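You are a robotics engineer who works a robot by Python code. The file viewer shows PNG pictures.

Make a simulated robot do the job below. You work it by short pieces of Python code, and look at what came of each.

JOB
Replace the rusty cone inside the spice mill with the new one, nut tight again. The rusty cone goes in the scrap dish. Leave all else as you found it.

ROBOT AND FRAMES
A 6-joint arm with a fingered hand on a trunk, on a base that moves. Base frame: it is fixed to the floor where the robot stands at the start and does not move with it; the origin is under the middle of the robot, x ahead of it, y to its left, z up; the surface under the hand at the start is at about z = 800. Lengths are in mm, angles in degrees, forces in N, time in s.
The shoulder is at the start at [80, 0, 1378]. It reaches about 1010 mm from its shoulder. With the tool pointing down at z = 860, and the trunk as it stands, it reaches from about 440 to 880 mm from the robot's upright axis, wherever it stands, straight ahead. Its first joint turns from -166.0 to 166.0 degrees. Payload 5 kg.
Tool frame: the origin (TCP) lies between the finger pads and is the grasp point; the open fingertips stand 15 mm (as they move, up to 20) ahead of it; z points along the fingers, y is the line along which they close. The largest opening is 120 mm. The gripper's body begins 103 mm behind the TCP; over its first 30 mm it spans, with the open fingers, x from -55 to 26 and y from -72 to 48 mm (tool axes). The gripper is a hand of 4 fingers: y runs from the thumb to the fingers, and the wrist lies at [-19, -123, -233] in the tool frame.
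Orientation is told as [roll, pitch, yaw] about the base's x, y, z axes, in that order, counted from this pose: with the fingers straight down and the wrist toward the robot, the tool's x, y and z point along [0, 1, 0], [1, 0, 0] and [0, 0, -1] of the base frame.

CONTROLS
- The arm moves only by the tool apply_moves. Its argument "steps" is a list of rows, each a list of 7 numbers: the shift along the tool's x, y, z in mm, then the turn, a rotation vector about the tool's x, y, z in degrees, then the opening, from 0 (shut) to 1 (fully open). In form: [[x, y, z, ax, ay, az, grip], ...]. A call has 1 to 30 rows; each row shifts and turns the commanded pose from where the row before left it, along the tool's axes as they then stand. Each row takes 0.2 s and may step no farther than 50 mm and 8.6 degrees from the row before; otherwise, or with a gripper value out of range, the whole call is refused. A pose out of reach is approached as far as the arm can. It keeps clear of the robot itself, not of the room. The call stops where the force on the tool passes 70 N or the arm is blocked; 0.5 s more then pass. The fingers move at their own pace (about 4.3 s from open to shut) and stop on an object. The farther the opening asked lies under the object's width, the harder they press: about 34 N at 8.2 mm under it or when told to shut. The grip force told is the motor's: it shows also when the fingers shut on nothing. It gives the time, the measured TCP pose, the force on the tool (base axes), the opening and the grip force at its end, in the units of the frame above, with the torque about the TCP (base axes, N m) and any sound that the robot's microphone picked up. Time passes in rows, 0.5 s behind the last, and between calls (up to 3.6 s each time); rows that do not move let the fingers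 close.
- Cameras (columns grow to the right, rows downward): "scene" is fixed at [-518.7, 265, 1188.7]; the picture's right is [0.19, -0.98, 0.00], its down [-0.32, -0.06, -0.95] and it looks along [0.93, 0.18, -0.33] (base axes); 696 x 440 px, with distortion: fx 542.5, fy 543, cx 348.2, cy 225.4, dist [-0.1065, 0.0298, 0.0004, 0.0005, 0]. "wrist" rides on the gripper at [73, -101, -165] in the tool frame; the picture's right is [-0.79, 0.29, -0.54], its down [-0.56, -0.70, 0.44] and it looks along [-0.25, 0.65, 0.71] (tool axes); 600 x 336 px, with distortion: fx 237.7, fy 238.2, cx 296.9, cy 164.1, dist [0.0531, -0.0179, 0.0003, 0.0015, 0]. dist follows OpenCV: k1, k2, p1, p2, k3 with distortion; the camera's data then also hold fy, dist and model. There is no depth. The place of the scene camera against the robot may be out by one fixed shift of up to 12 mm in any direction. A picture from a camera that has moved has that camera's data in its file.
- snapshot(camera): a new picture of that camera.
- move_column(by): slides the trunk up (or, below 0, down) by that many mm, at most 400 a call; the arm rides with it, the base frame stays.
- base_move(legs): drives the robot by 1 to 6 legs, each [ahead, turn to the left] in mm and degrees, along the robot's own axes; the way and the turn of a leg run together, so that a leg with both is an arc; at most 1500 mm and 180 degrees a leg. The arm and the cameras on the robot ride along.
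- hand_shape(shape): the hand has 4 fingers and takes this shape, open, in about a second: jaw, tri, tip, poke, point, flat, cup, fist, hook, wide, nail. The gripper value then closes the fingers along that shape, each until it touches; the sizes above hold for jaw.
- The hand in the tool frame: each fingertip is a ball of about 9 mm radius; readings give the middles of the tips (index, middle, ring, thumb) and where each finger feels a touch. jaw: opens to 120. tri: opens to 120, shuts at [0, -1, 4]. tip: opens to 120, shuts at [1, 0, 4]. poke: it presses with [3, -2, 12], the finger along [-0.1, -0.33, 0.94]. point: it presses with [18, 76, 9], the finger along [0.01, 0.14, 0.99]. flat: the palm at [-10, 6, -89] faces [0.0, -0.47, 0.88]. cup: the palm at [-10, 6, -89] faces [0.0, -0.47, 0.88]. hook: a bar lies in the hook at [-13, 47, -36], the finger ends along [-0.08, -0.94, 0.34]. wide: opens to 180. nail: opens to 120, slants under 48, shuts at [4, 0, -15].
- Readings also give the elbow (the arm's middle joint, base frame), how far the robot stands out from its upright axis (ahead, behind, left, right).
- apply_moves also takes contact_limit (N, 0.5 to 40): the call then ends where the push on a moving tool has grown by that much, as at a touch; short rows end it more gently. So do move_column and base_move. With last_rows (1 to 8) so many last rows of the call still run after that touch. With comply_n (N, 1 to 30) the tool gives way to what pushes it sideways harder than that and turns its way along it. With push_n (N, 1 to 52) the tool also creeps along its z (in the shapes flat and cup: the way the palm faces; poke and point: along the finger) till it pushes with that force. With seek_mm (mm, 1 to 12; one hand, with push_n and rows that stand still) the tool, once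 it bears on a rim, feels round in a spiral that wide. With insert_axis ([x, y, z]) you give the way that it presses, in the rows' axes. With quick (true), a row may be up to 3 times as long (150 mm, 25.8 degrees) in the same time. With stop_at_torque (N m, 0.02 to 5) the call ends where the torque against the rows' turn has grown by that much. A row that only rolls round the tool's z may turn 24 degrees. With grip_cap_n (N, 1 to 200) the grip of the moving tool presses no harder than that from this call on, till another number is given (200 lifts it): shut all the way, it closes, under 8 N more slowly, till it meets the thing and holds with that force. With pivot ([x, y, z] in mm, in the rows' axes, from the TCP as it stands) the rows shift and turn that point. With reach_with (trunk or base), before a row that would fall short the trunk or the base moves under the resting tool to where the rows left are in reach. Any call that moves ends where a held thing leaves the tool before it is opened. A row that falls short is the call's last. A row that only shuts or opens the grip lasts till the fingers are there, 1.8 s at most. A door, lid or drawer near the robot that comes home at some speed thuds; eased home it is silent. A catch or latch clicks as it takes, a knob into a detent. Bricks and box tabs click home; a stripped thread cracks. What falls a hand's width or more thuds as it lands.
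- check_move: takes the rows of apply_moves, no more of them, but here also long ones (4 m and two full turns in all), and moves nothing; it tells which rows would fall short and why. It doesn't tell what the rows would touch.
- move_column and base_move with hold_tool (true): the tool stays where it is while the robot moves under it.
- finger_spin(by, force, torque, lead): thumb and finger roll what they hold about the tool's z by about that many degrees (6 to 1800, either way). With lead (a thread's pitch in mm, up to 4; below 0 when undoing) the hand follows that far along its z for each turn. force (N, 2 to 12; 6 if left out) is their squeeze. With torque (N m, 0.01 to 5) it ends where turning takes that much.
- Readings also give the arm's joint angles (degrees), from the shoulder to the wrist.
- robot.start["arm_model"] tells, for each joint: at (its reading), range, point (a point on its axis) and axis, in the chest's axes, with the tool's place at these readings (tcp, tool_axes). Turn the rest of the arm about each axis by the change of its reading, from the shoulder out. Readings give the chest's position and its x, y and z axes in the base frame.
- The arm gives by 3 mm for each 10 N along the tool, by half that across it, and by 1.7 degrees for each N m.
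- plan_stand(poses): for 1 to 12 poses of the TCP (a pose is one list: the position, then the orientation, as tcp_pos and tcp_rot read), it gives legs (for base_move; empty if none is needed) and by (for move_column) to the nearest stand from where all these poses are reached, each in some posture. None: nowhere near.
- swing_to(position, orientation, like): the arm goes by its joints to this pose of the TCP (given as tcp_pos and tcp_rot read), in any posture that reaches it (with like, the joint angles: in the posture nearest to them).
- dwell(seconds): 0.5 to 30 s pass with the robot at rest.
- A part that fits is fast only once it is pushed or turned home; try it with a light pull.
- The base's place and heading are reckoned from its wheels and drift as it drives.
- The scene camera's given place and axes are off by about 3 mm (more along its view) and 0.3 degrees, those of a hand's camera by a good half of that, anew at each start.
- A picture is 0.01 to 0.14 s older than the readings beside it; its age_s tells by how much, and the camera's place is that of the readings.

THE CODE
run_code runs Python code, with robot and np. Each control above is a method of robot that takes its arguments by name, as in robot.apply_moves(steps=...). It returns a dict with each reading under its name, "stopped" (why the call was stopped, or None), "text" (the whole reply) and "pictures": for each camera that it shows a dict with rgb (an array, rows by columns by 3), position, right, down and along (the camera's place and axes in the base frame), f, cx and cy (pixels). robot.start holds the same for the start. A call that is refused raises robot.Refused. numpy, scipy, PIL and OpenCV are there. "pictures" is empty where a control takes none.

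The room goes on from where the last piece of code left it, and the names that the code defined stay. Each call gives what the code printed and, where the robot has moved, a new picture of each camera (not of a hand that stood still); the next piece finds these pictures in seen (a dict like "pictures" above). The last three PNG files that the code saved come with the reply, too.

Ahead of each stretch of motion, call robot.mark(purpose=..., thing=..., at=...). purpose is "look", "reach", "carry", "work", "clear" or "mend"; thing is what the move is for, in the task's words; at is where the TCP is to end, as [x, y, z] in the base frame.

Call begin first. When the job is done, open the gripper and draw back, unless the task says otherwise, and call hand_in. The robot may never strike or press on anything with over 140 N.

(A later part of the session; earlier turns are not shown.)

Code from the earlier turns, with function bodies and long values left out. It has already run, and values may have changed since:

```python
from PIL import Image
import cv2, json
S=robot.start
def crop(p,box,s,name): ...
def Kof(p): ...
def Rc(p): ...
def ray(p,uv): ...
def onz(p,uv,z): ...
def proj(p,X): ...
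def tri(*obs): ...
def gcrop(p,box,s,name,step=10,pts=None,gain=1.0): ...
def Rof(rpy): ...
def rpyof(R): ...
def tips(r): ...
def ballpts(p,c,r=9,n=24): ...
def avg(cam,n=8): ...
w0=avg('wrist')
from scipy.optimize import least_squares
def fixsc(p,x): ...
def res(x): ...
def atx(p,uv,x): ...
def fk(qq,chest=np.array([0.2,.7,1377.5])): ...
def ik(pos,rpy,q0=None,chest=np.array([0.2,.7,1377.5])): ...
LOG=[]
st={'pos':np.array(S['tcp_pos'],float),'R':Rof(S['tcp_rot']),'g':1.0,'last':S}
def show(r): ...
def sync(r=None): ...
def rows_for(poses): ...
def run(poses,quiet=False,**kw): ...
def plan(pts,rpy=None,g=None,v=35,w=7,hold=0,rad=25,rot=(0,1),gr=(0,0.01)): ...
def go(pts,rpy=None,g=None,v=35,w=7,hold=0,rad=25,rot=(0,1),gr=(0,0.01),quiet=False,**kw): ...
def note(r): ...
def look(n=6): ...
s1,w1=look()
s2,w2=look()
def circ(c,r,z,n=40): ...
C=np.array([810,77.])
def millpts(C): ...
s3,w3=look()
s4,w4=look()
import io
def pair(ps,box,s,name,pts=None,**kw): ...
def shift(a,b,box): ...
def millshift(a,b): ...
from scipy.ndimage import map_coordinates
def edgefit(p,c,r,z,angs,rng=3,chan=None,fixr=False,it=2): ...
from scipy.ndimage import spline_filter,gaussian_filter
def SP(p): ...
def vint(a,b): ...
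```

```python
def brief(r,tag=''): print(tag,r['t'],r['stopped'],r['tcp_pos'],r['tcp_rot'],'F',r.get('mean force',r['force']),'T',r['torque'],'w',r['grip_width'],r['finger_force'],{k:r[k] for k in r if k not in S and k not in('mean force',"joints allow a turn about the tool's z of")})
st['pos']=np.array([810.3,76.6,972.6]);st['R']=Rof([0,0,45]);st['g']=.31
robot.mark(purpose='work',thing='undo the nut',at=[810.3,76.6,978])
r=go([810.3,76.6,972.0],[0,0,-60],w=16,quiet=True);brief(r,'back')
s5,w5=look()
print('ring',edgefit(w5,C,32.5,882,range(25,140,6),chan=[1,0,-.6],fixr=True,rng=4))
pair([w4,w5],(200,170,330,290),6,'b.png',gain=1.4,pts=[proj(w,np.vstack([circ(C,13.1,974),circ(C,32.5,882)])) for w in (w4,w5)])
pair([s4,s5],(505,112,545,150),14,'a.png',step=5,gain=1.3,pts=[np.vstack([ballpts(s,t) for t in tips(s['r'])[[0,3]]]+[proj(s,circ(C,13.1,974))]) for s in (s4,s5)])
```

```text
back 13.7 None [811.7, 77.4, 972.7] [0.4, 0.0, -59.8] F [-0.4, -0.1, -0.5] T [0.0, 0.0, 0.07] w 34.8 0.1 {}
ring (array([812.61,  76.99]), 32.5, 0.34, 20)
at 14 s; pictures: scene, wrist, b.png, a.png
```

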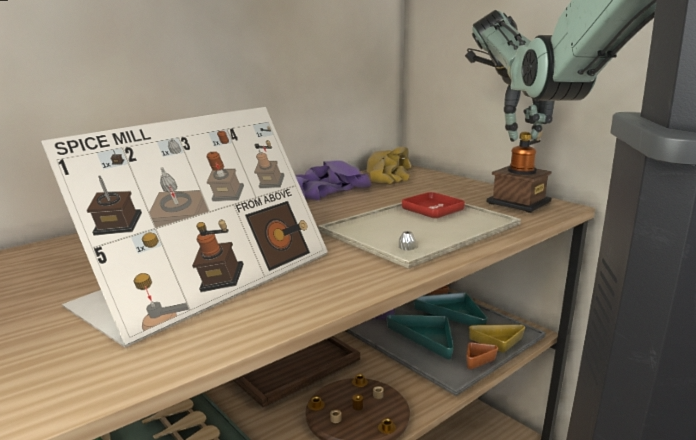

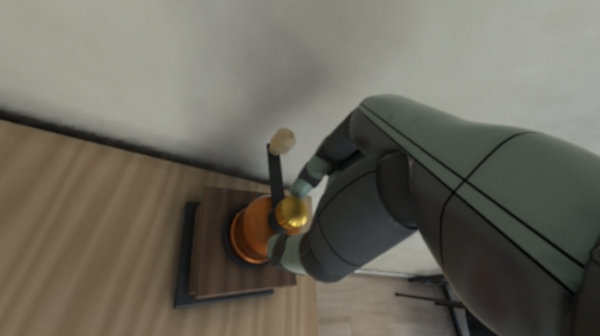

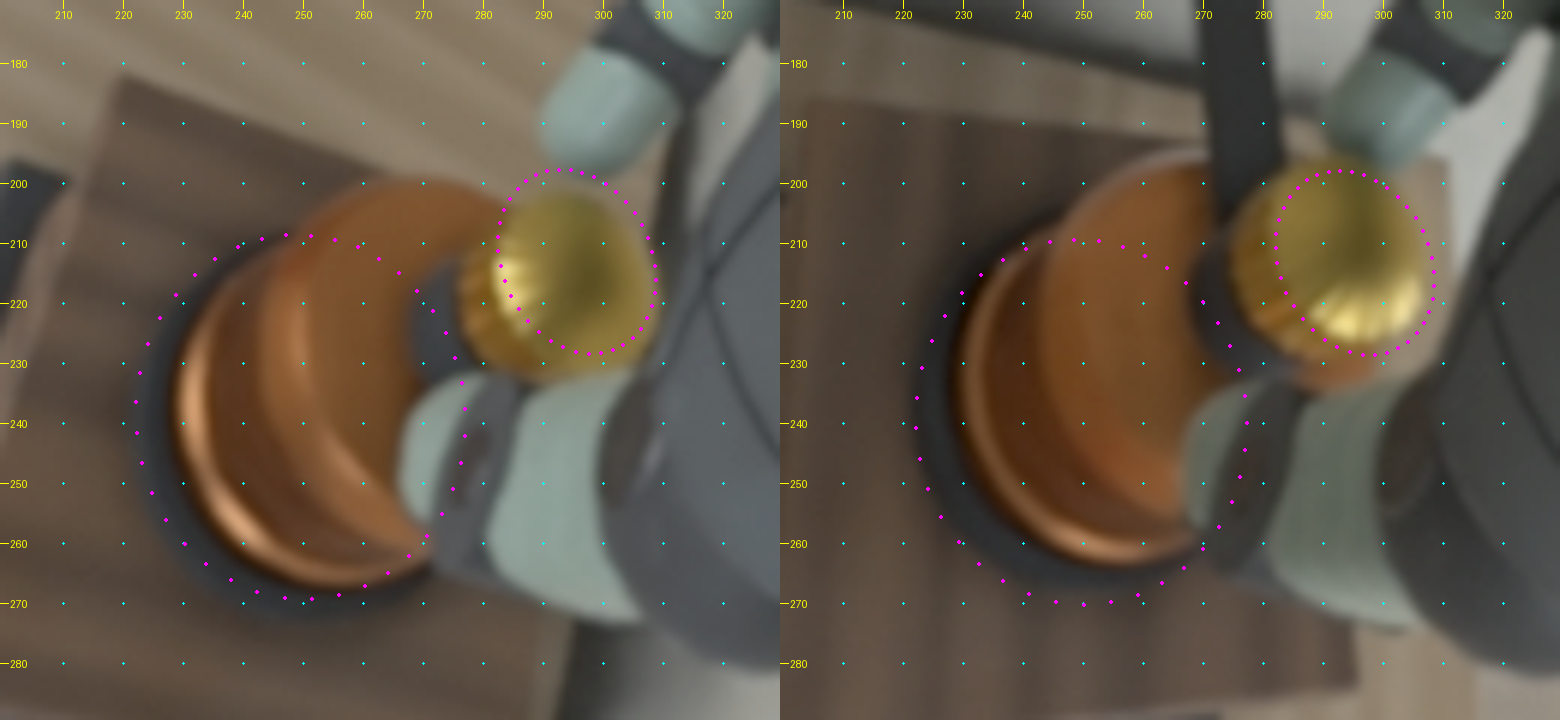

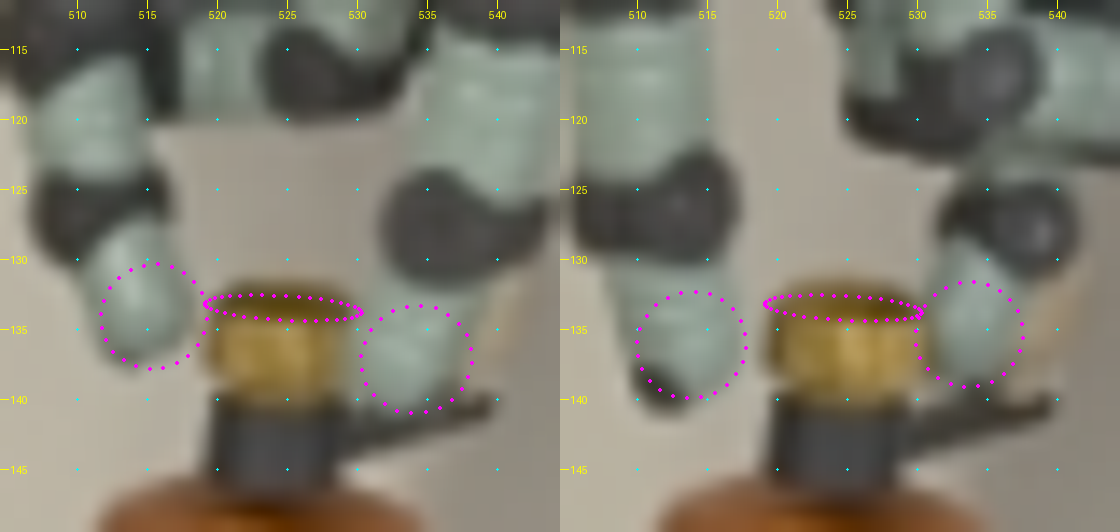

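```python
def grip(g,cap=None,n=1,tag='grip'):
    kw={} if cap is None else {'grip_cap_n':cap}
    r=run([(st['pos'],st['R'],g)]*n,quiet=True,**kw);brief(r,tag);return r
r=grip(0,9); print(r['text'])
s6,w6=look()
r=go([809.3,75.0,973.8],[0,0,55],w=16,hold=2,quiet=True);brief(r,'turn');print(r['fingertips'])
s7,w7=look();millshift(s3,s7)
print('ring',edgefit(w7,C,32.5,882,range(140,255,6),chan=[1,0,-.6],fixr=True,rng=4))
pair([w6,w7],(200,170,330,290),6,'b.png',gain=1.4)
pair([s6,s7],(505,112,545,150),14,'a.png',step=5,gain=1.3)
```

```text
grip 15.2 None [811.5, 75.3, 971.5] [0.3, -0.1, -59.7] F [0.34, -0.48, -0.16] T [-0.06, 0.01, -0.03] w 19.4 9.4 {'touch': [[1.8, 15.2, 5.3], None, None, [-0.2, -11.3, 2.8]]}
t: 15.2
tcp_pos: [811.5, 75.3, 971.5]
tcp_rot: [0.3, -0.1, -59.7]
force: [0.5, -2.0, 0.1]
mean force: [0.34, -0.48, -0.16]
torque: [-0.06, 0.01, -0.03]
grip_width: 19.4
finger_force: 9.4
shape: tip
fingertips: [[2.3, 21.6, 4.9], [-10.6, -5.1, -61.0], [-33.3, -8.0, -71.8], [0.4, -19.7, 3.8]]
touch: [[1.8, 15.2, 5.3], -, -, [-0.2, -11.3, 2.8]]
joint angles: [-14.8, 50.0, 0.0, 56.3, -35.6, -93.9, 68.1]
elbow: [402.5, 88.0, 1145.9]
joints allow a turn about the tool's z of: [20.0, -130.0]
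trunk travel left (down, up): [-657.0, 183.0]
robot x, y, heading: [-0.7, -4.2, -0.1]
stands out: [859.0, 296.0, 338.0, 338.0]
chest position: [0.2, 0.6, 1377.5]
chest axes: [[1.0, -0.0001, -0.0001], [0.0001, 1.0, 0.0], [0.0001, 0.0, 1.0]]
turn 17.8 None [810.7, 74.9, 974.0] [-0.2, -0.1, 55.4] F [2.54, -3.47, -0.06] T [0.0, 0.01, -0.03] w 18.4 8.7 {'touch': [[0.6, 13.9, 4.4], None, None, [-0.3, -11.9, 4.1]]}
[[0.7, 20.4, 4.8], [-11.6, -3.3, -68.9], [-32.8, -5.1, -78.0], [-0.5, -20.2, 3.3]]
mill shift [(array([ 0.02, -0.03], dtype=float32), 1.0), (array([ 0.03, -0.04], dtype=float32), 0.995), (array([ 0.  , -0.04], dtype=float32), 0.997)]
ring (array([809.87,  74.52]), 32.5, 0.24, 20)
at 18 s; pictures: scene, wrist, b.png, a.png
```

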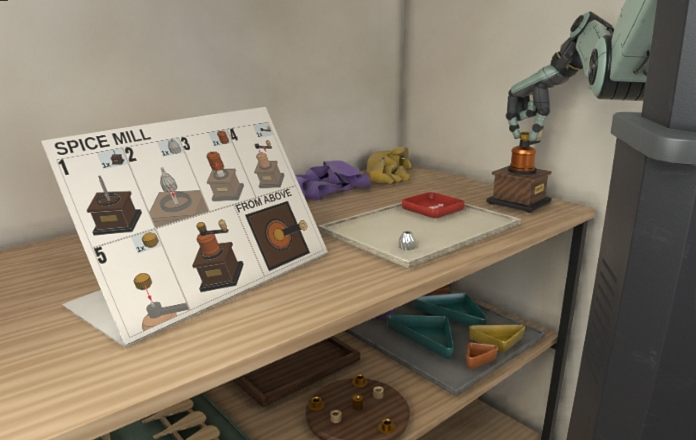

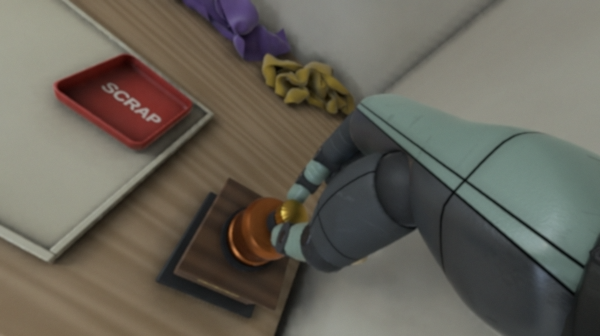

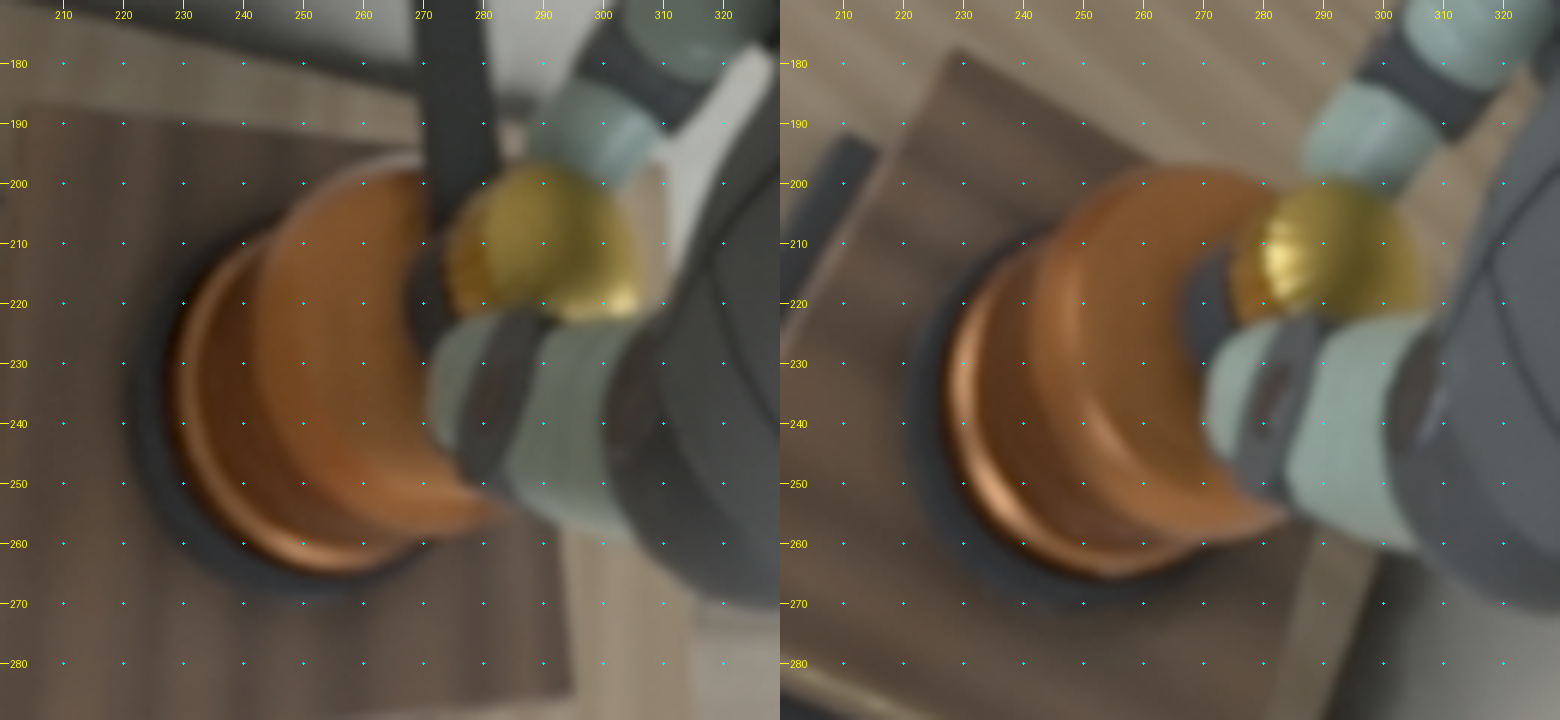

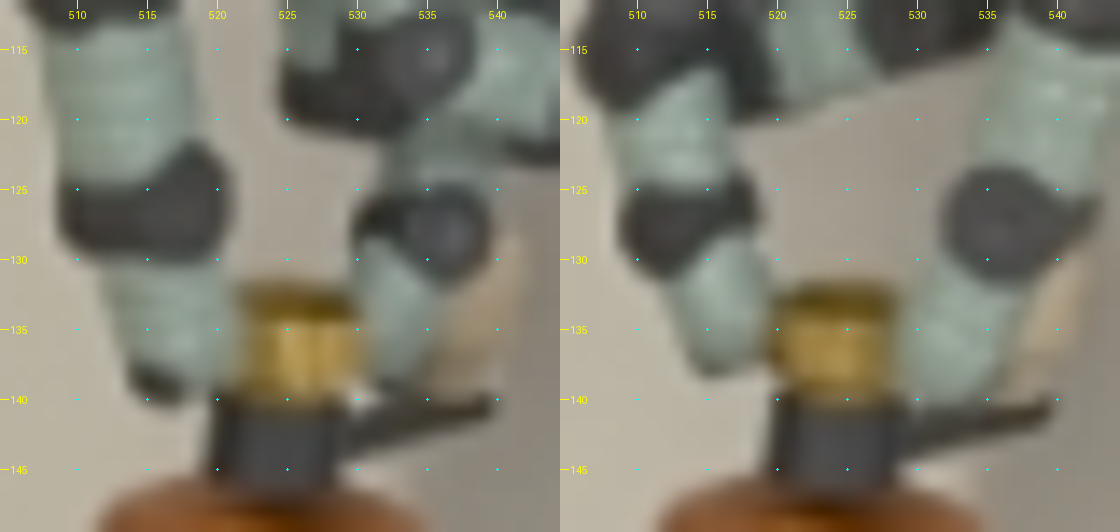

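```python
A=np.array([811.5,74.3])
r=go([*A,975.8],hold=3,quiet=True);brief(r,'pull');print(r['fingertips'])
s8,w8=look()
def nuttop(s,cols=(522,528),rows=(120,137)):
    a=s['f32'][rows[0]:rows[1],cols[0]:cols[1]].mean(1);y=(a[:,0]+a[:,1])/2-a[:,2];y=y/a.sum(1);b=a[:,2]
    hi=np.median(b[4:7]);lo=b.min();m=(hi+lo)/2
    for i in range(6,len(b)):
        if b[i]<m: return rows[0]+i-1+(b[i-1]-m)/(b[i-1]-b[i])
print([round(nuttop(s),2) for s in (s1,s4,s5,s6,s7,s8)])
pair([w7,w8],(200,170,330,290),6,'b.png',gain=1.4)
pair([s7,s8],(505,112,545,150),14,'a.png',step=5,gain=1.3)
```

```text
pull 18.7 None [812.5, 74.6, 973.5] [-0.2, 0.0, 55.5] F [0.56, -3.2, -1.34] T [-0.01, 0.01, 0.02] w 18.4 9.3 {'touch': [[1.3, 13.3, 4.7], None, None, [1.5, -12.6, 3.9]]}
[[0.4, 19.5, 5.3], [-11.6, -3.3, -68.9], [-32.8, -5.1, -78.0], [1.9, -19.6, 4.1]]
[np.float64(131.69), np.float64(131.72), np.float64(131.66), np.float64(131.57), np.float64(131.62), np.float64(131.62)]
at 19 s; pictures: scene, wrist, b.png, a.png
```

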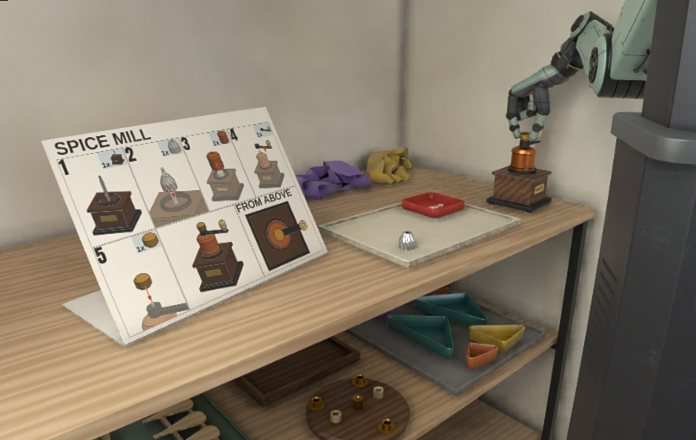

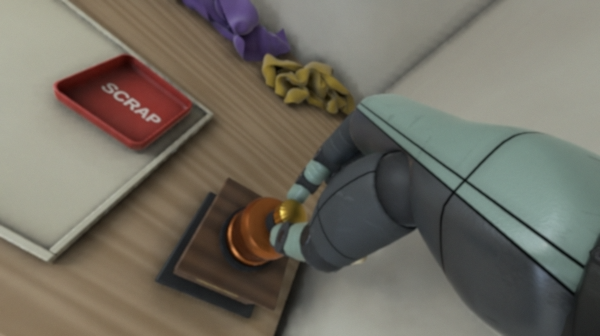

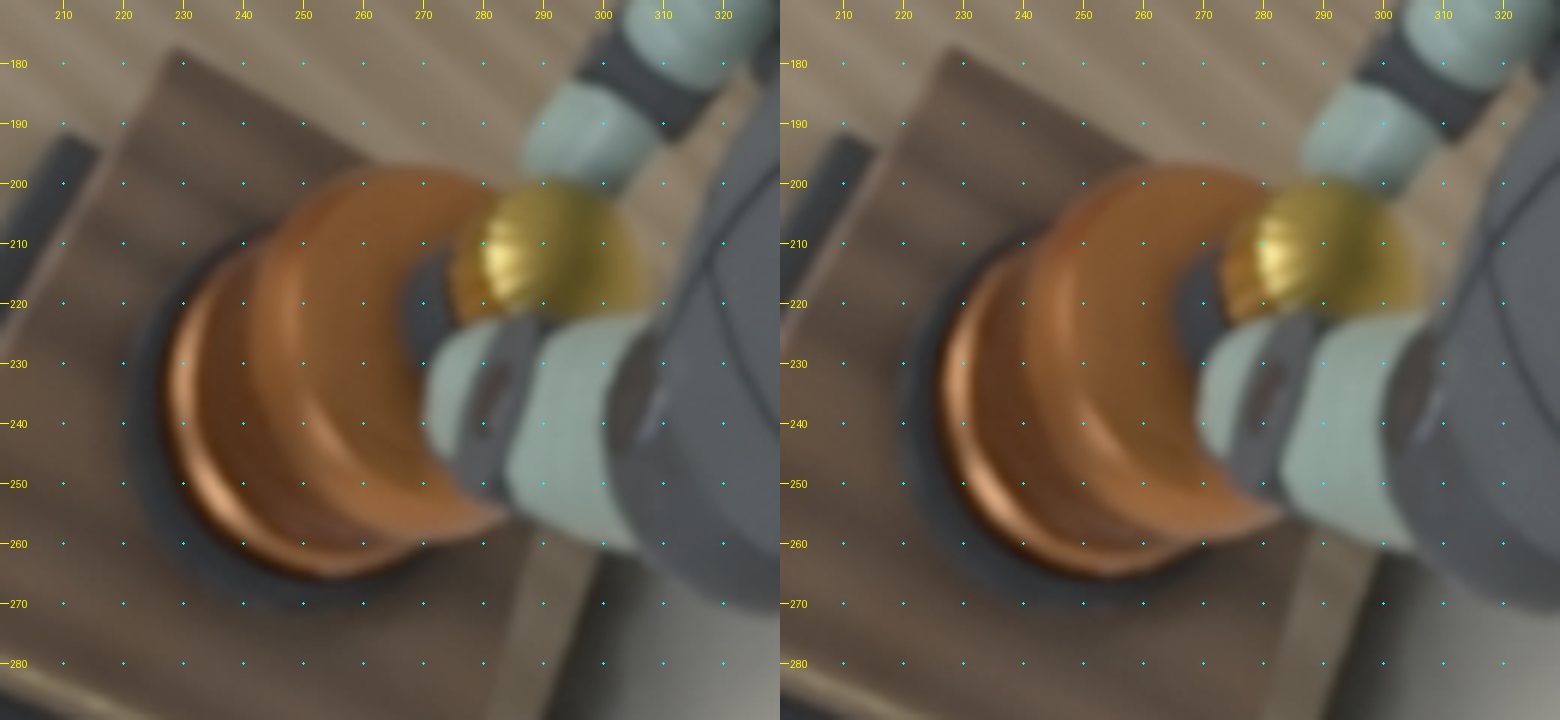

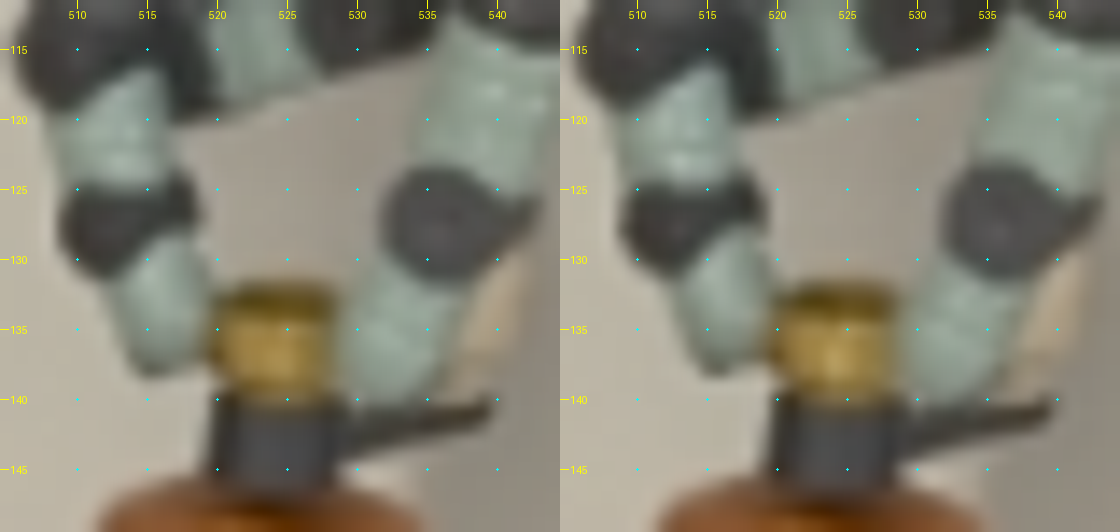

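```python
def chain(*segs):
    keep=dict(st);out=[]
    for kw in segs:
        ps=[(st['pos'],st['R'],kw['only'])]*kw.get('n',1) if 'only' in kw else plan(**kw)
        out+=ps;st['pos'],st['R'],st['g']=ps[-1]
    st.update(keep);return out
def undo(z):
    r=run(chain(dict(only=.30),dict(pts=[810.6,76.0,z],rpy=[0,0,-65],w=21),dict(only=0),dict(pts=[811,73.5,z+3.8],rpy=[0,0,55],w=19,hold=3)),quiet=True);brief(r,'undo')
    s,w=look(4);print(round(nuttop(s),2),shift(s8,s,(521,127,528,144)));millshift(s3,s);return s,w
U=[]
for i in range(2):
    U.append(undo(972+.3*i))
    if nuttop(U[-1][0])<130.3-.2*i: break
pair([w8]+[u[1] for u in U],(250,170,330,260),6,'b.png',gain=1.4)
pair([s8]+[u[0] for u in U],(505,112,545,150),12,'a.png',step=5,gain=1.3)
```

```text
undo 25.7 None [812.3, 73.7, 972.8] [0.1, -0.1, 55.1] F [2.41, -0.87, -6.45] T [0.0, -0.01, -0.01] w 19.1 9.3 {'touch': [[1.1, 14.0, 4.3], None, None, [-0.7, -12.7, 4.0]]}
131.49 (array([ 0.09, -0.1 ], dtype=float32), 0.972)
mill shift [(array([ 0.02, -0.01], dtype=float32), 1.0), (array([ 0.05, -0.01], dtype=float32), 0.997), (array([-0.03,  0.01], dtype=float32), 0.999)]
undo 33.3 None [810.7, 73.7, 974.8] [0.0, -0.1, 55.1] F [1.11, -2.83, -5.85] T [-0.03, 0.0, 0.01] w 23.8 9.0 {'touch': [[1.5, 14.5, 4.7], None, None, [-0.1, -10.9, 2.3]]}
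131.33 (array([ 0.08, -0.31], dtype=float32), 0.932)
mill shift [(array([ 0.02, -0.03], dtype=float32), 1.0), (array([ 0.03, -0.03], dtype=float32), 0.995), (array([ 0.03, -0.06], dtype=float32), 0.998)]
at 33 s; pictures: scene, wrist, b.png, a.png
```

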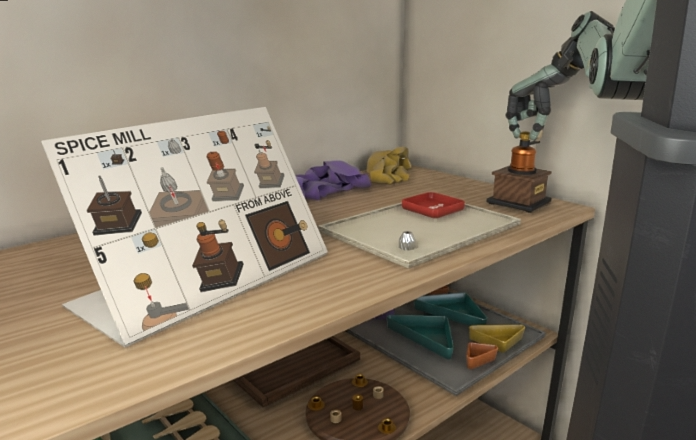

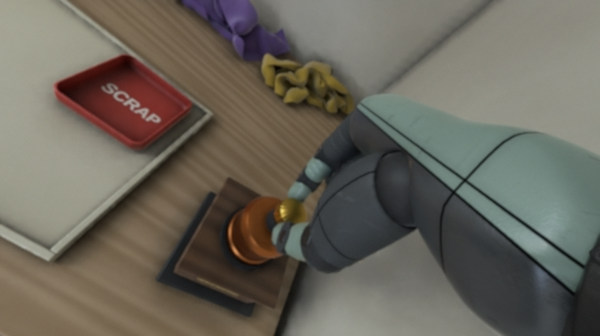

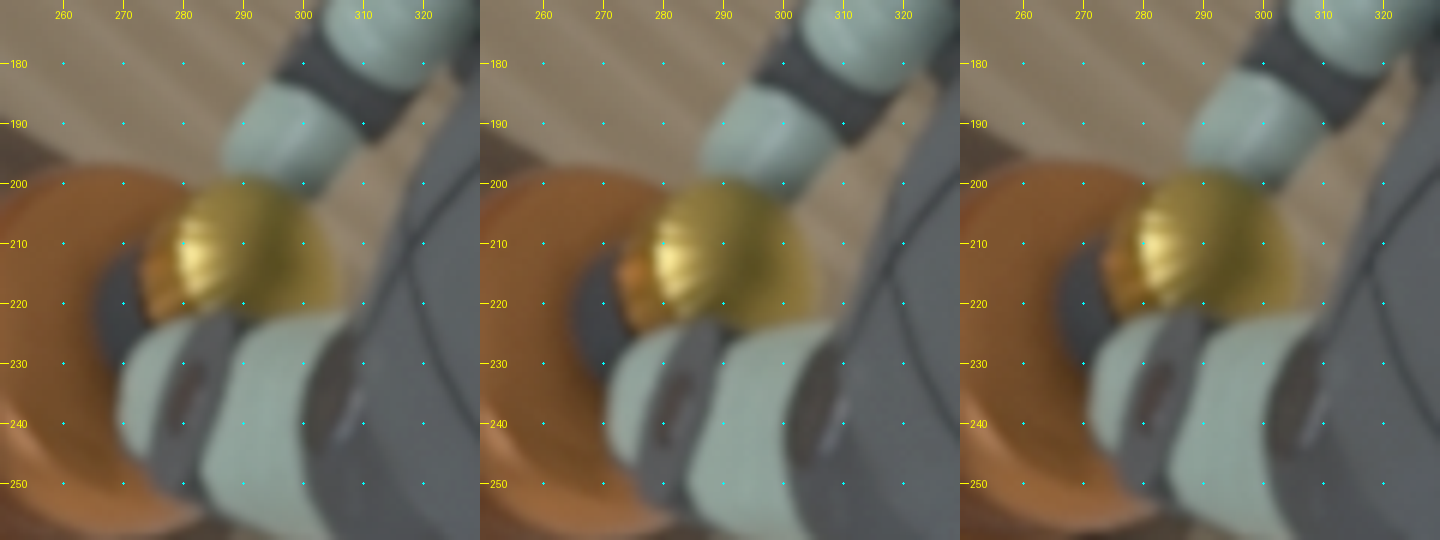

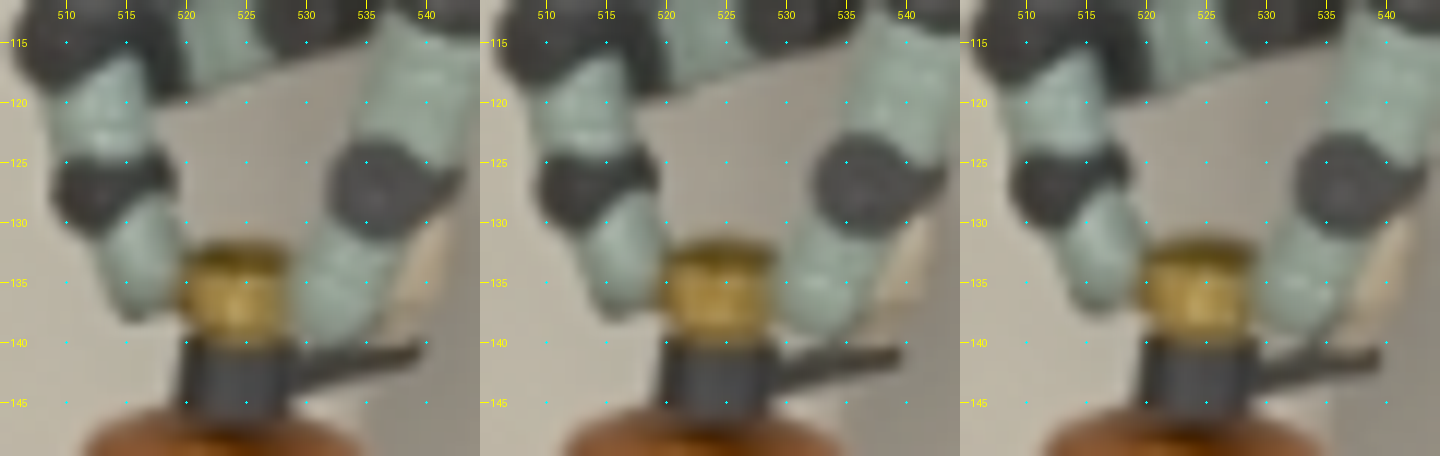

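```python
def undo(z):
    r=run(chain(dict(only=.30),dict(pts=[810.6,76.0,z],rpy=[0,0,-65],w=21),dict(only=0),dict(pts=[811,73.3,z+3.0],rpy=[0,0,55],w=19,hold=3)),quiet=True);brief(r,'undo')
    s,w=look(4);print(round(nuttop(s),2));return s,w
tot=400
for i in range(2,6):
    U.append(undo(971.6+.33*i));tot+=120
    if st['last']['mean force'][2]>-1.2 or nuttop(U[-1][0])<nuttop(U[-2][0])-.5: break
print(tot);millshift(s3,U[-1][0])
pair([u[1] for u in U[-3:]],(250,170,330,260),6,'b.png',gain=1.4)
pair([u[0] for u in U[-3:]],(505,112,545,150),12,'a.png',step=5,gain=1.3)
```

```text
undo 41.1 None [810.3, 73.0, 973.6] [-0.1, -0.3, 54.9] F [1.29, -2.51, -5.81] T [-0.01, -0.01, -0.03] w 25.0 8.3 {'touch': [[1.8, 16.0, 4.0], None, None, [0.5, -10.9, 2.4]]}
131.26
undo 49.4 None [812.7, 72.3, 975.3] [0.0, -0.4, 55.3] F [1.0, -3.98, -0.32] T [-0.07, -0.03, -0.03] w 21.8 9.2 {'touch': [[1.3, 14.8, 5.0], None, None, [-0.5, -11.2, 4.1]]}
130.94
640
mill shift [(array([ 0.02, -0.01], dtype=float32), 1.0), (array([ 0.  , -0.03], dtype=float32), 0.995), (array([ 0.03, -0.06], dtype=float32), 0.998)]
at 49 s; pictures: scene, wrist, b.png, a.png
```

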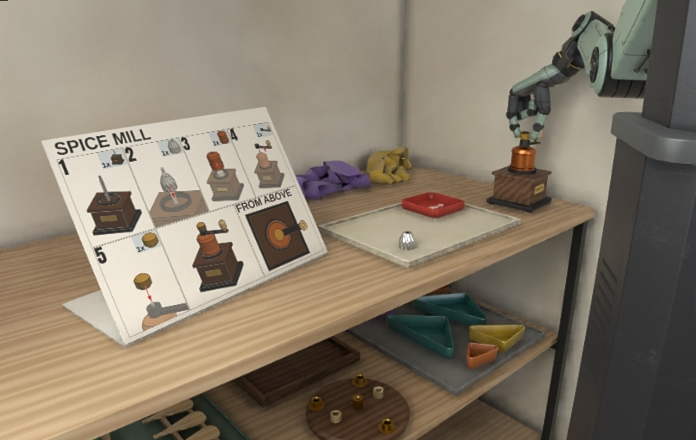

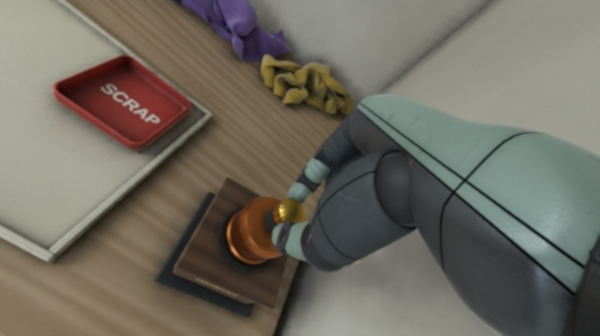

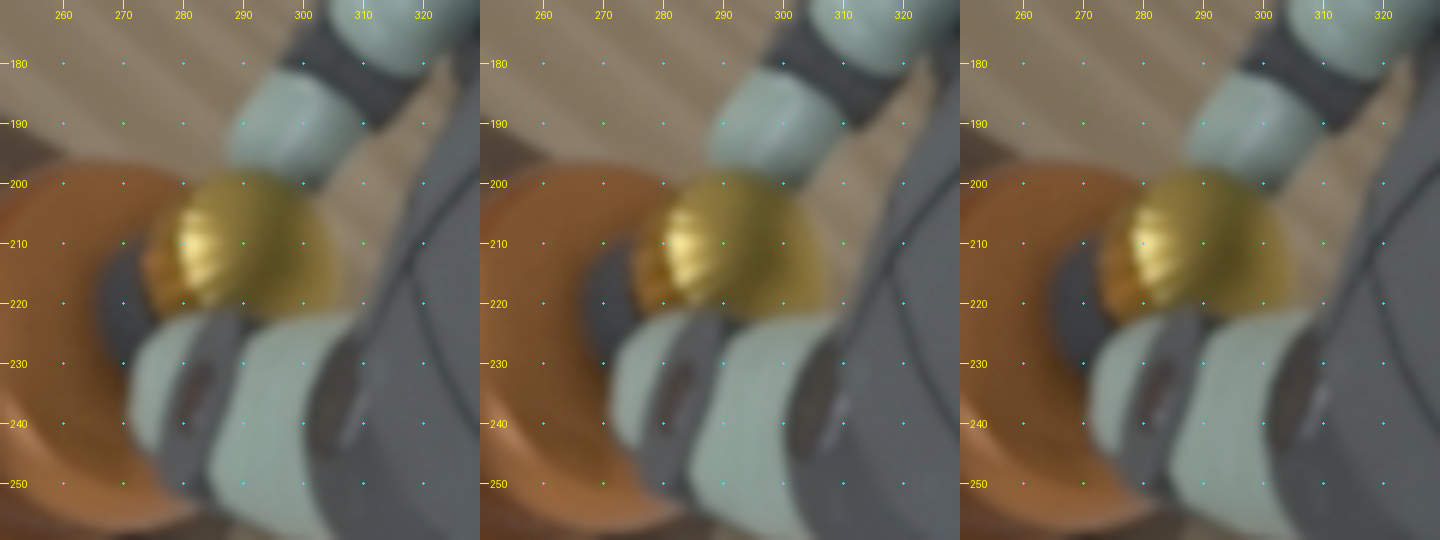

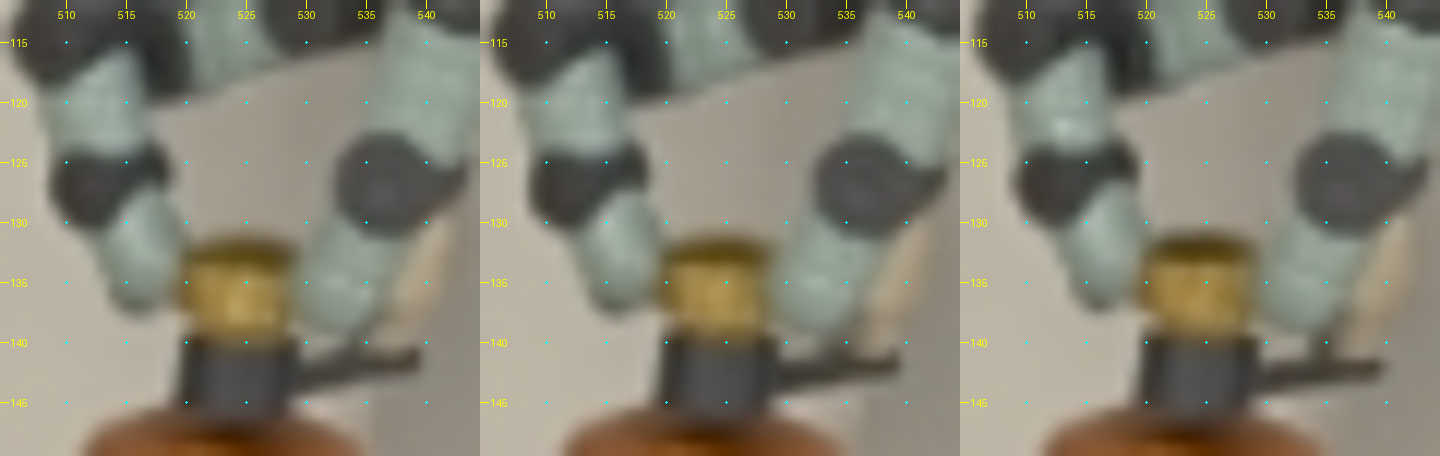

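```python
robot.mark(purpose='carry',thing='nut, to the tray',at=[620,160,815])
r=go([811,72.8,996],v=5,quiet=True,contact_limit=6);brief(r,'lift')
s9,w9=look()
pair([U[-1][1],w9],(230,170,330,270),7,'b.png',gain=1.4)
pair([U[-1][0],s9],(505,105,550,155),14,'a.png',step=5,gain=1.3)
```

```text
lift 50.7 stopped in row 4: the force on the tool changed by as much as was asked; the commanded pose now lies on the row's line, as far along as the tool got [811.0, 74.4, 983.1] [-0.1, -0.7, 55.3] F [-2.0, -2.7, 8.1] T [-0.06, 0.07, 0.0] w 20.6 5.4 {'touch': [[2.0, 14.6, 9.0], None, None, [2.2, -10.4, 9.0]], 'stopped in row 4': "the force on the tool changed by as much as was asked; the commanded pose now lies on the row's line, as far along as the tool got"}
at 51 s; pictures: scene, wrist, b.png, a.png
```

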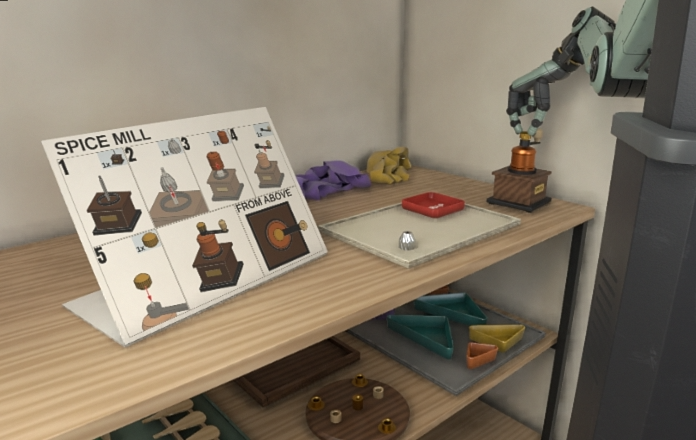

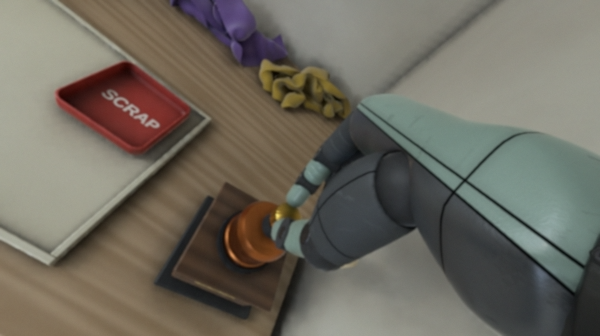

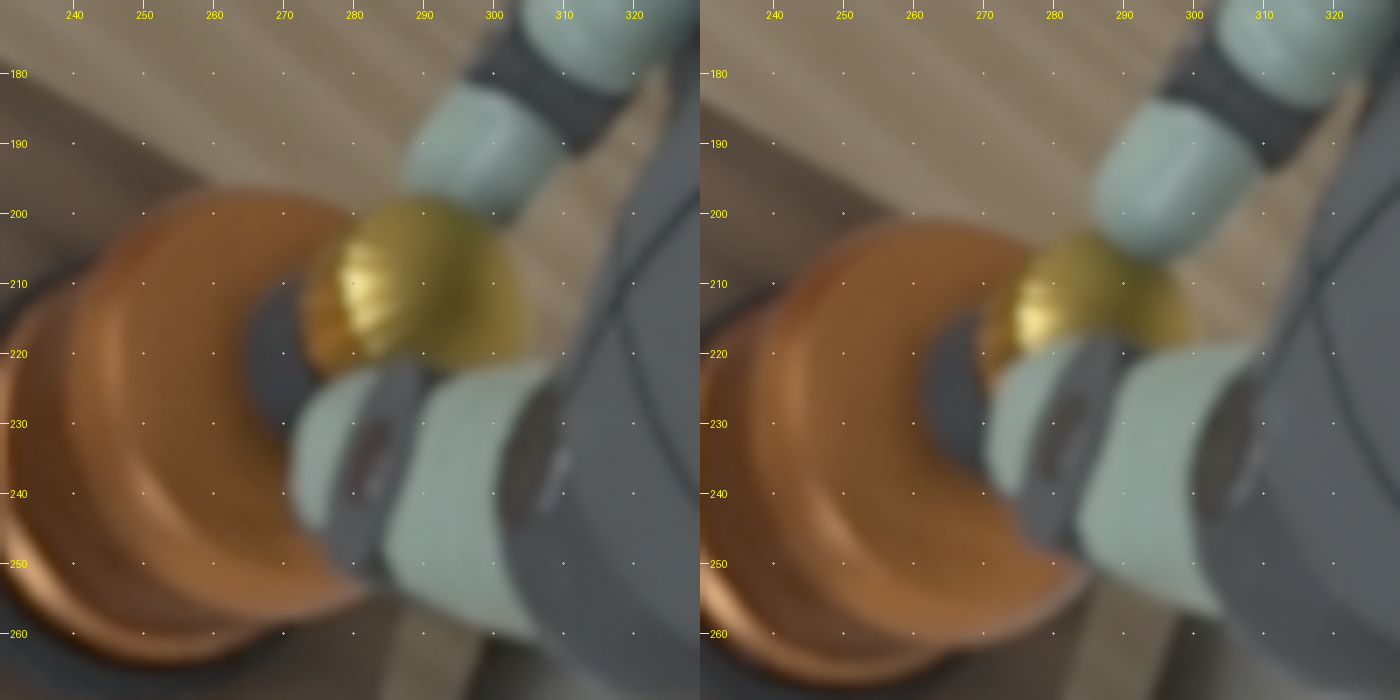

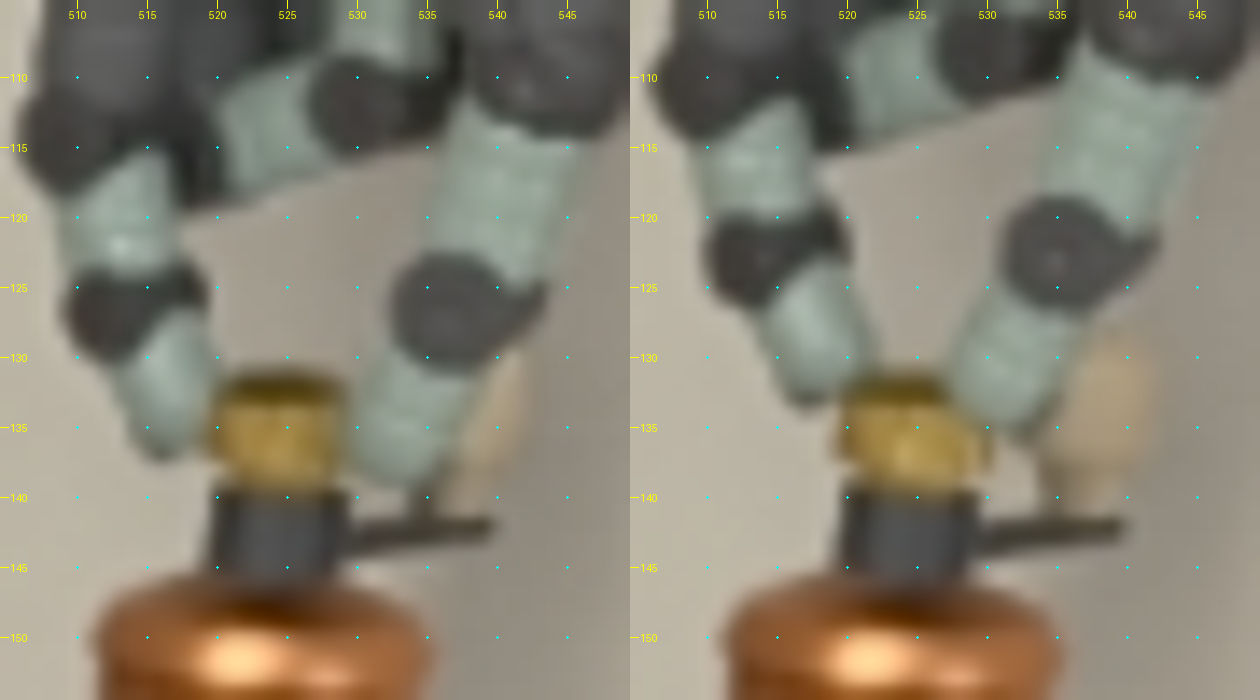

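```python
millshift(s3,s9)
st['pos']=np.array([811,73.1,982.3]);st['R']=Rof([0,0,55])
robot.mark(purpose='work',thing='undo the nut',at=[811,74,977])
r=run(chain(dict(only=.30),dict(pts=[810.6,76.0,972.8],rpy=[0,0,-65],w=21),dict(only=0)),quiet=True);brief(r,'regrip')
print(fk(r['joint angles'])[0],fk(s6['r']['joint angles'])[0])
r=go([811,73.3,976.8],[0,0,55],w=19,hold=3,quiet=True);brief(r,'undo');tot+=120
U.append(look(4));print(nuttop(U[-1][0]))
pair([u[1] for u in U[-2:]],(250,170,330,260),6,'b.png',gain=1.4)
pair([u[0] for u in U[-2:]],(505,112,545,150),12,'a.png',step=5,gain=1.3)
```

```text
mill shift [(array([ 0.  , -0.01], dtype=float32), 1.0), (array([ 0.01, -0.02], dtype=float32), 0.996), (array([ 0.02, -0.06], dtype=float32), 0.998)]
regrip 57.3 None [809.0, 76.6, 968.8] [0.0, -0.1, -64.9] F [-0.3, -0.5, 0.4] T [-0.02, 0.0, -0.07] w 25.5 9.4 {'touch': [[2.5, 17.9, 5.3], None, None, [0.2, -10.1, 2.6]]}
[809.3   77.28 968.25] [810.95  76.26 971.11]
undo 59.9 None [810.9, 73.2, 970.9] [-0.2, 0.0, 55.1] F [0.65, -3.62, -4.35] T [-0.03, 0.0, -0.02] w 20.3 9.2 {'touch': [[0.9, 14.6, 4.9], None, None, [0.2, -11.0, 3.4]]}
130.89288738357325
at 60 s; pictures: scene, wrist, b.png, a.png
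```

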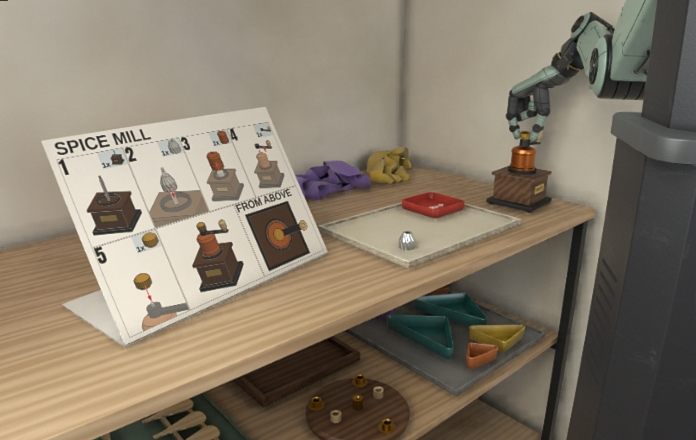

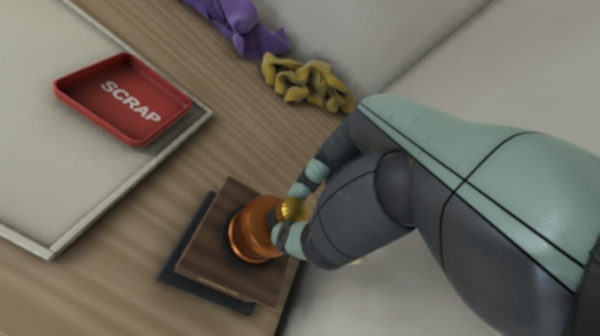

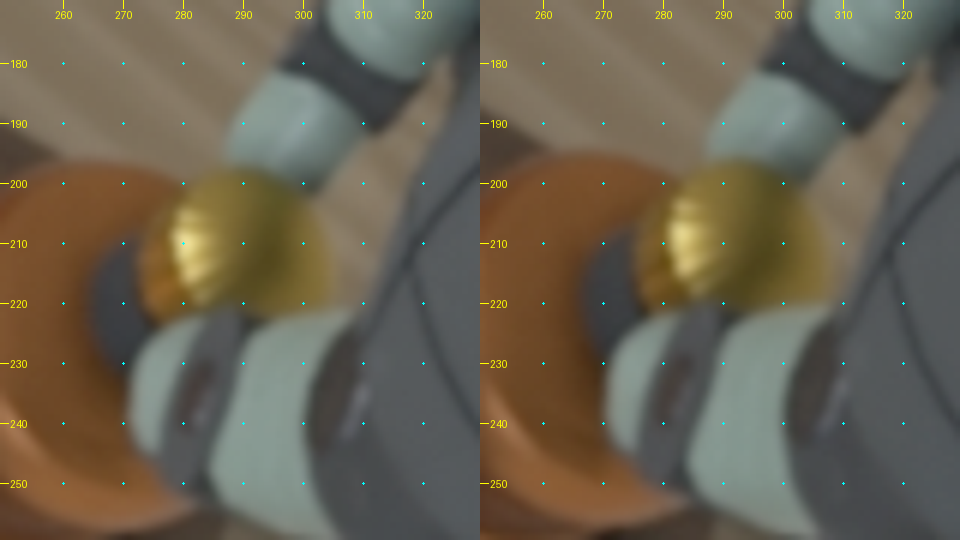

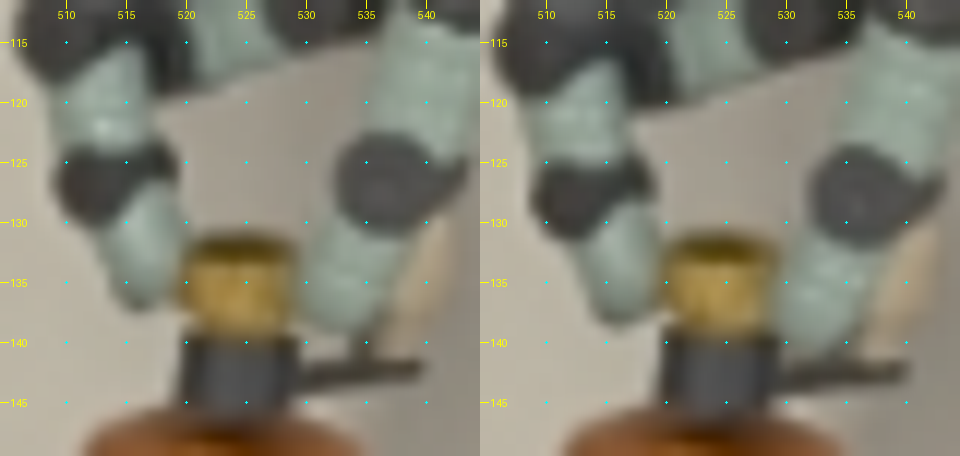

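```python
st['pos'][2]-=3.6
def undo(z):
    r=run(chain(dict(only=.30),dict(pts=[810.6,76.0,z],rpy=[0,0,-65],w=21),dict(only=0),dict(pts=[811,73.0,z+4.0],rpy=[0,0,55],w=19,hold=3)),quiet=True);brief(r,'undo')
    s,w=look(4);print(round(nuttop(s),2));return s,w
for i in range(5):
    U.append(undo(971.2+.33*i));tot+=120
    if st['last']['mean force'][2]>-1.2 or nuttop(U[-1][0])<nuttop(U[-2][0])-.6 or st['last']['stopped']: break
print(tot,st['pos']);millshift(s3,U[-1][0])
pair([u[1] for u in U[-3:]],(250,170,330,260),6,'b.png',gain=1.4)
pair([u[0] for u in U[-3:]],(505,112,545,150),12,'a.png',step=5,gain=1.3)
```

```text
undo 67.5 None [811.4, 72.7, 972.8] [0.1, -0.2, 55.3] F [2.29, -2.89, -4.68] T [-0.01, -0.02, -0.02] w 21.6 10.0 {'touch': [[2.5, 15.1, 5.3], None, None, [0.8, -11.2, 2.9]]}
130.69
undo 75.2 None [812.9, 73.6, 972.8] [0.1, -0.5, 55.4] F [0.04, -3.14, -5.77] T [-0.02, 0.03, -0.03] w 23.5 8.6 {'touch': [[1.8, 13.8, 4.0], None, None, [-0.1, -12.3, 3.8]]}
130.52
undo 83.1 None [811.2, 73.5, 974.8] [-0.1, -0.1, 55.4] F [-0.28, -4.06, -5.15] T [-0.02, 0.01, -0.04] w 22.0 8.7 {'touch': [[2.0, 15.3, 3.4], None, None, [0.1, -11.8, 4.4]]}
130.41
undo 90.5 None [811.2, 73.1, 975.0] [-0.2, 0.0, 55.2] F [-0.68, -4.76, -4.22] T [-0.03, -0.03, -0.06] w 22.3 9.2 {'touch': [[1.9, 14.9, 5.4], None, None, [0.0, -11.5, 3.9]]}
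130.29
undo 98.3 None [811.6, 72.9, 975.6] [0.1, -0.1, 55.3] F [0.35, -2.6, -4.22] T [-0.02, -0.01, -0.01] w 22.2 8.4 {'touch': [[1.8, 15.3, 5.3], None, None, [0.0, -11.4, 3.3]]}
130.21
1360 [811.    73.   976.52]
mill shift [(array([-0.02, -0.01], dtype=float32), 0.999), (array([ 0.03, -0.01], dtype=float32), 0.995), (array([-0.02, -0.05], dtype=float32), 0.997)]
at 98 s; pictures: scene, wrist, b.png, a.png
```

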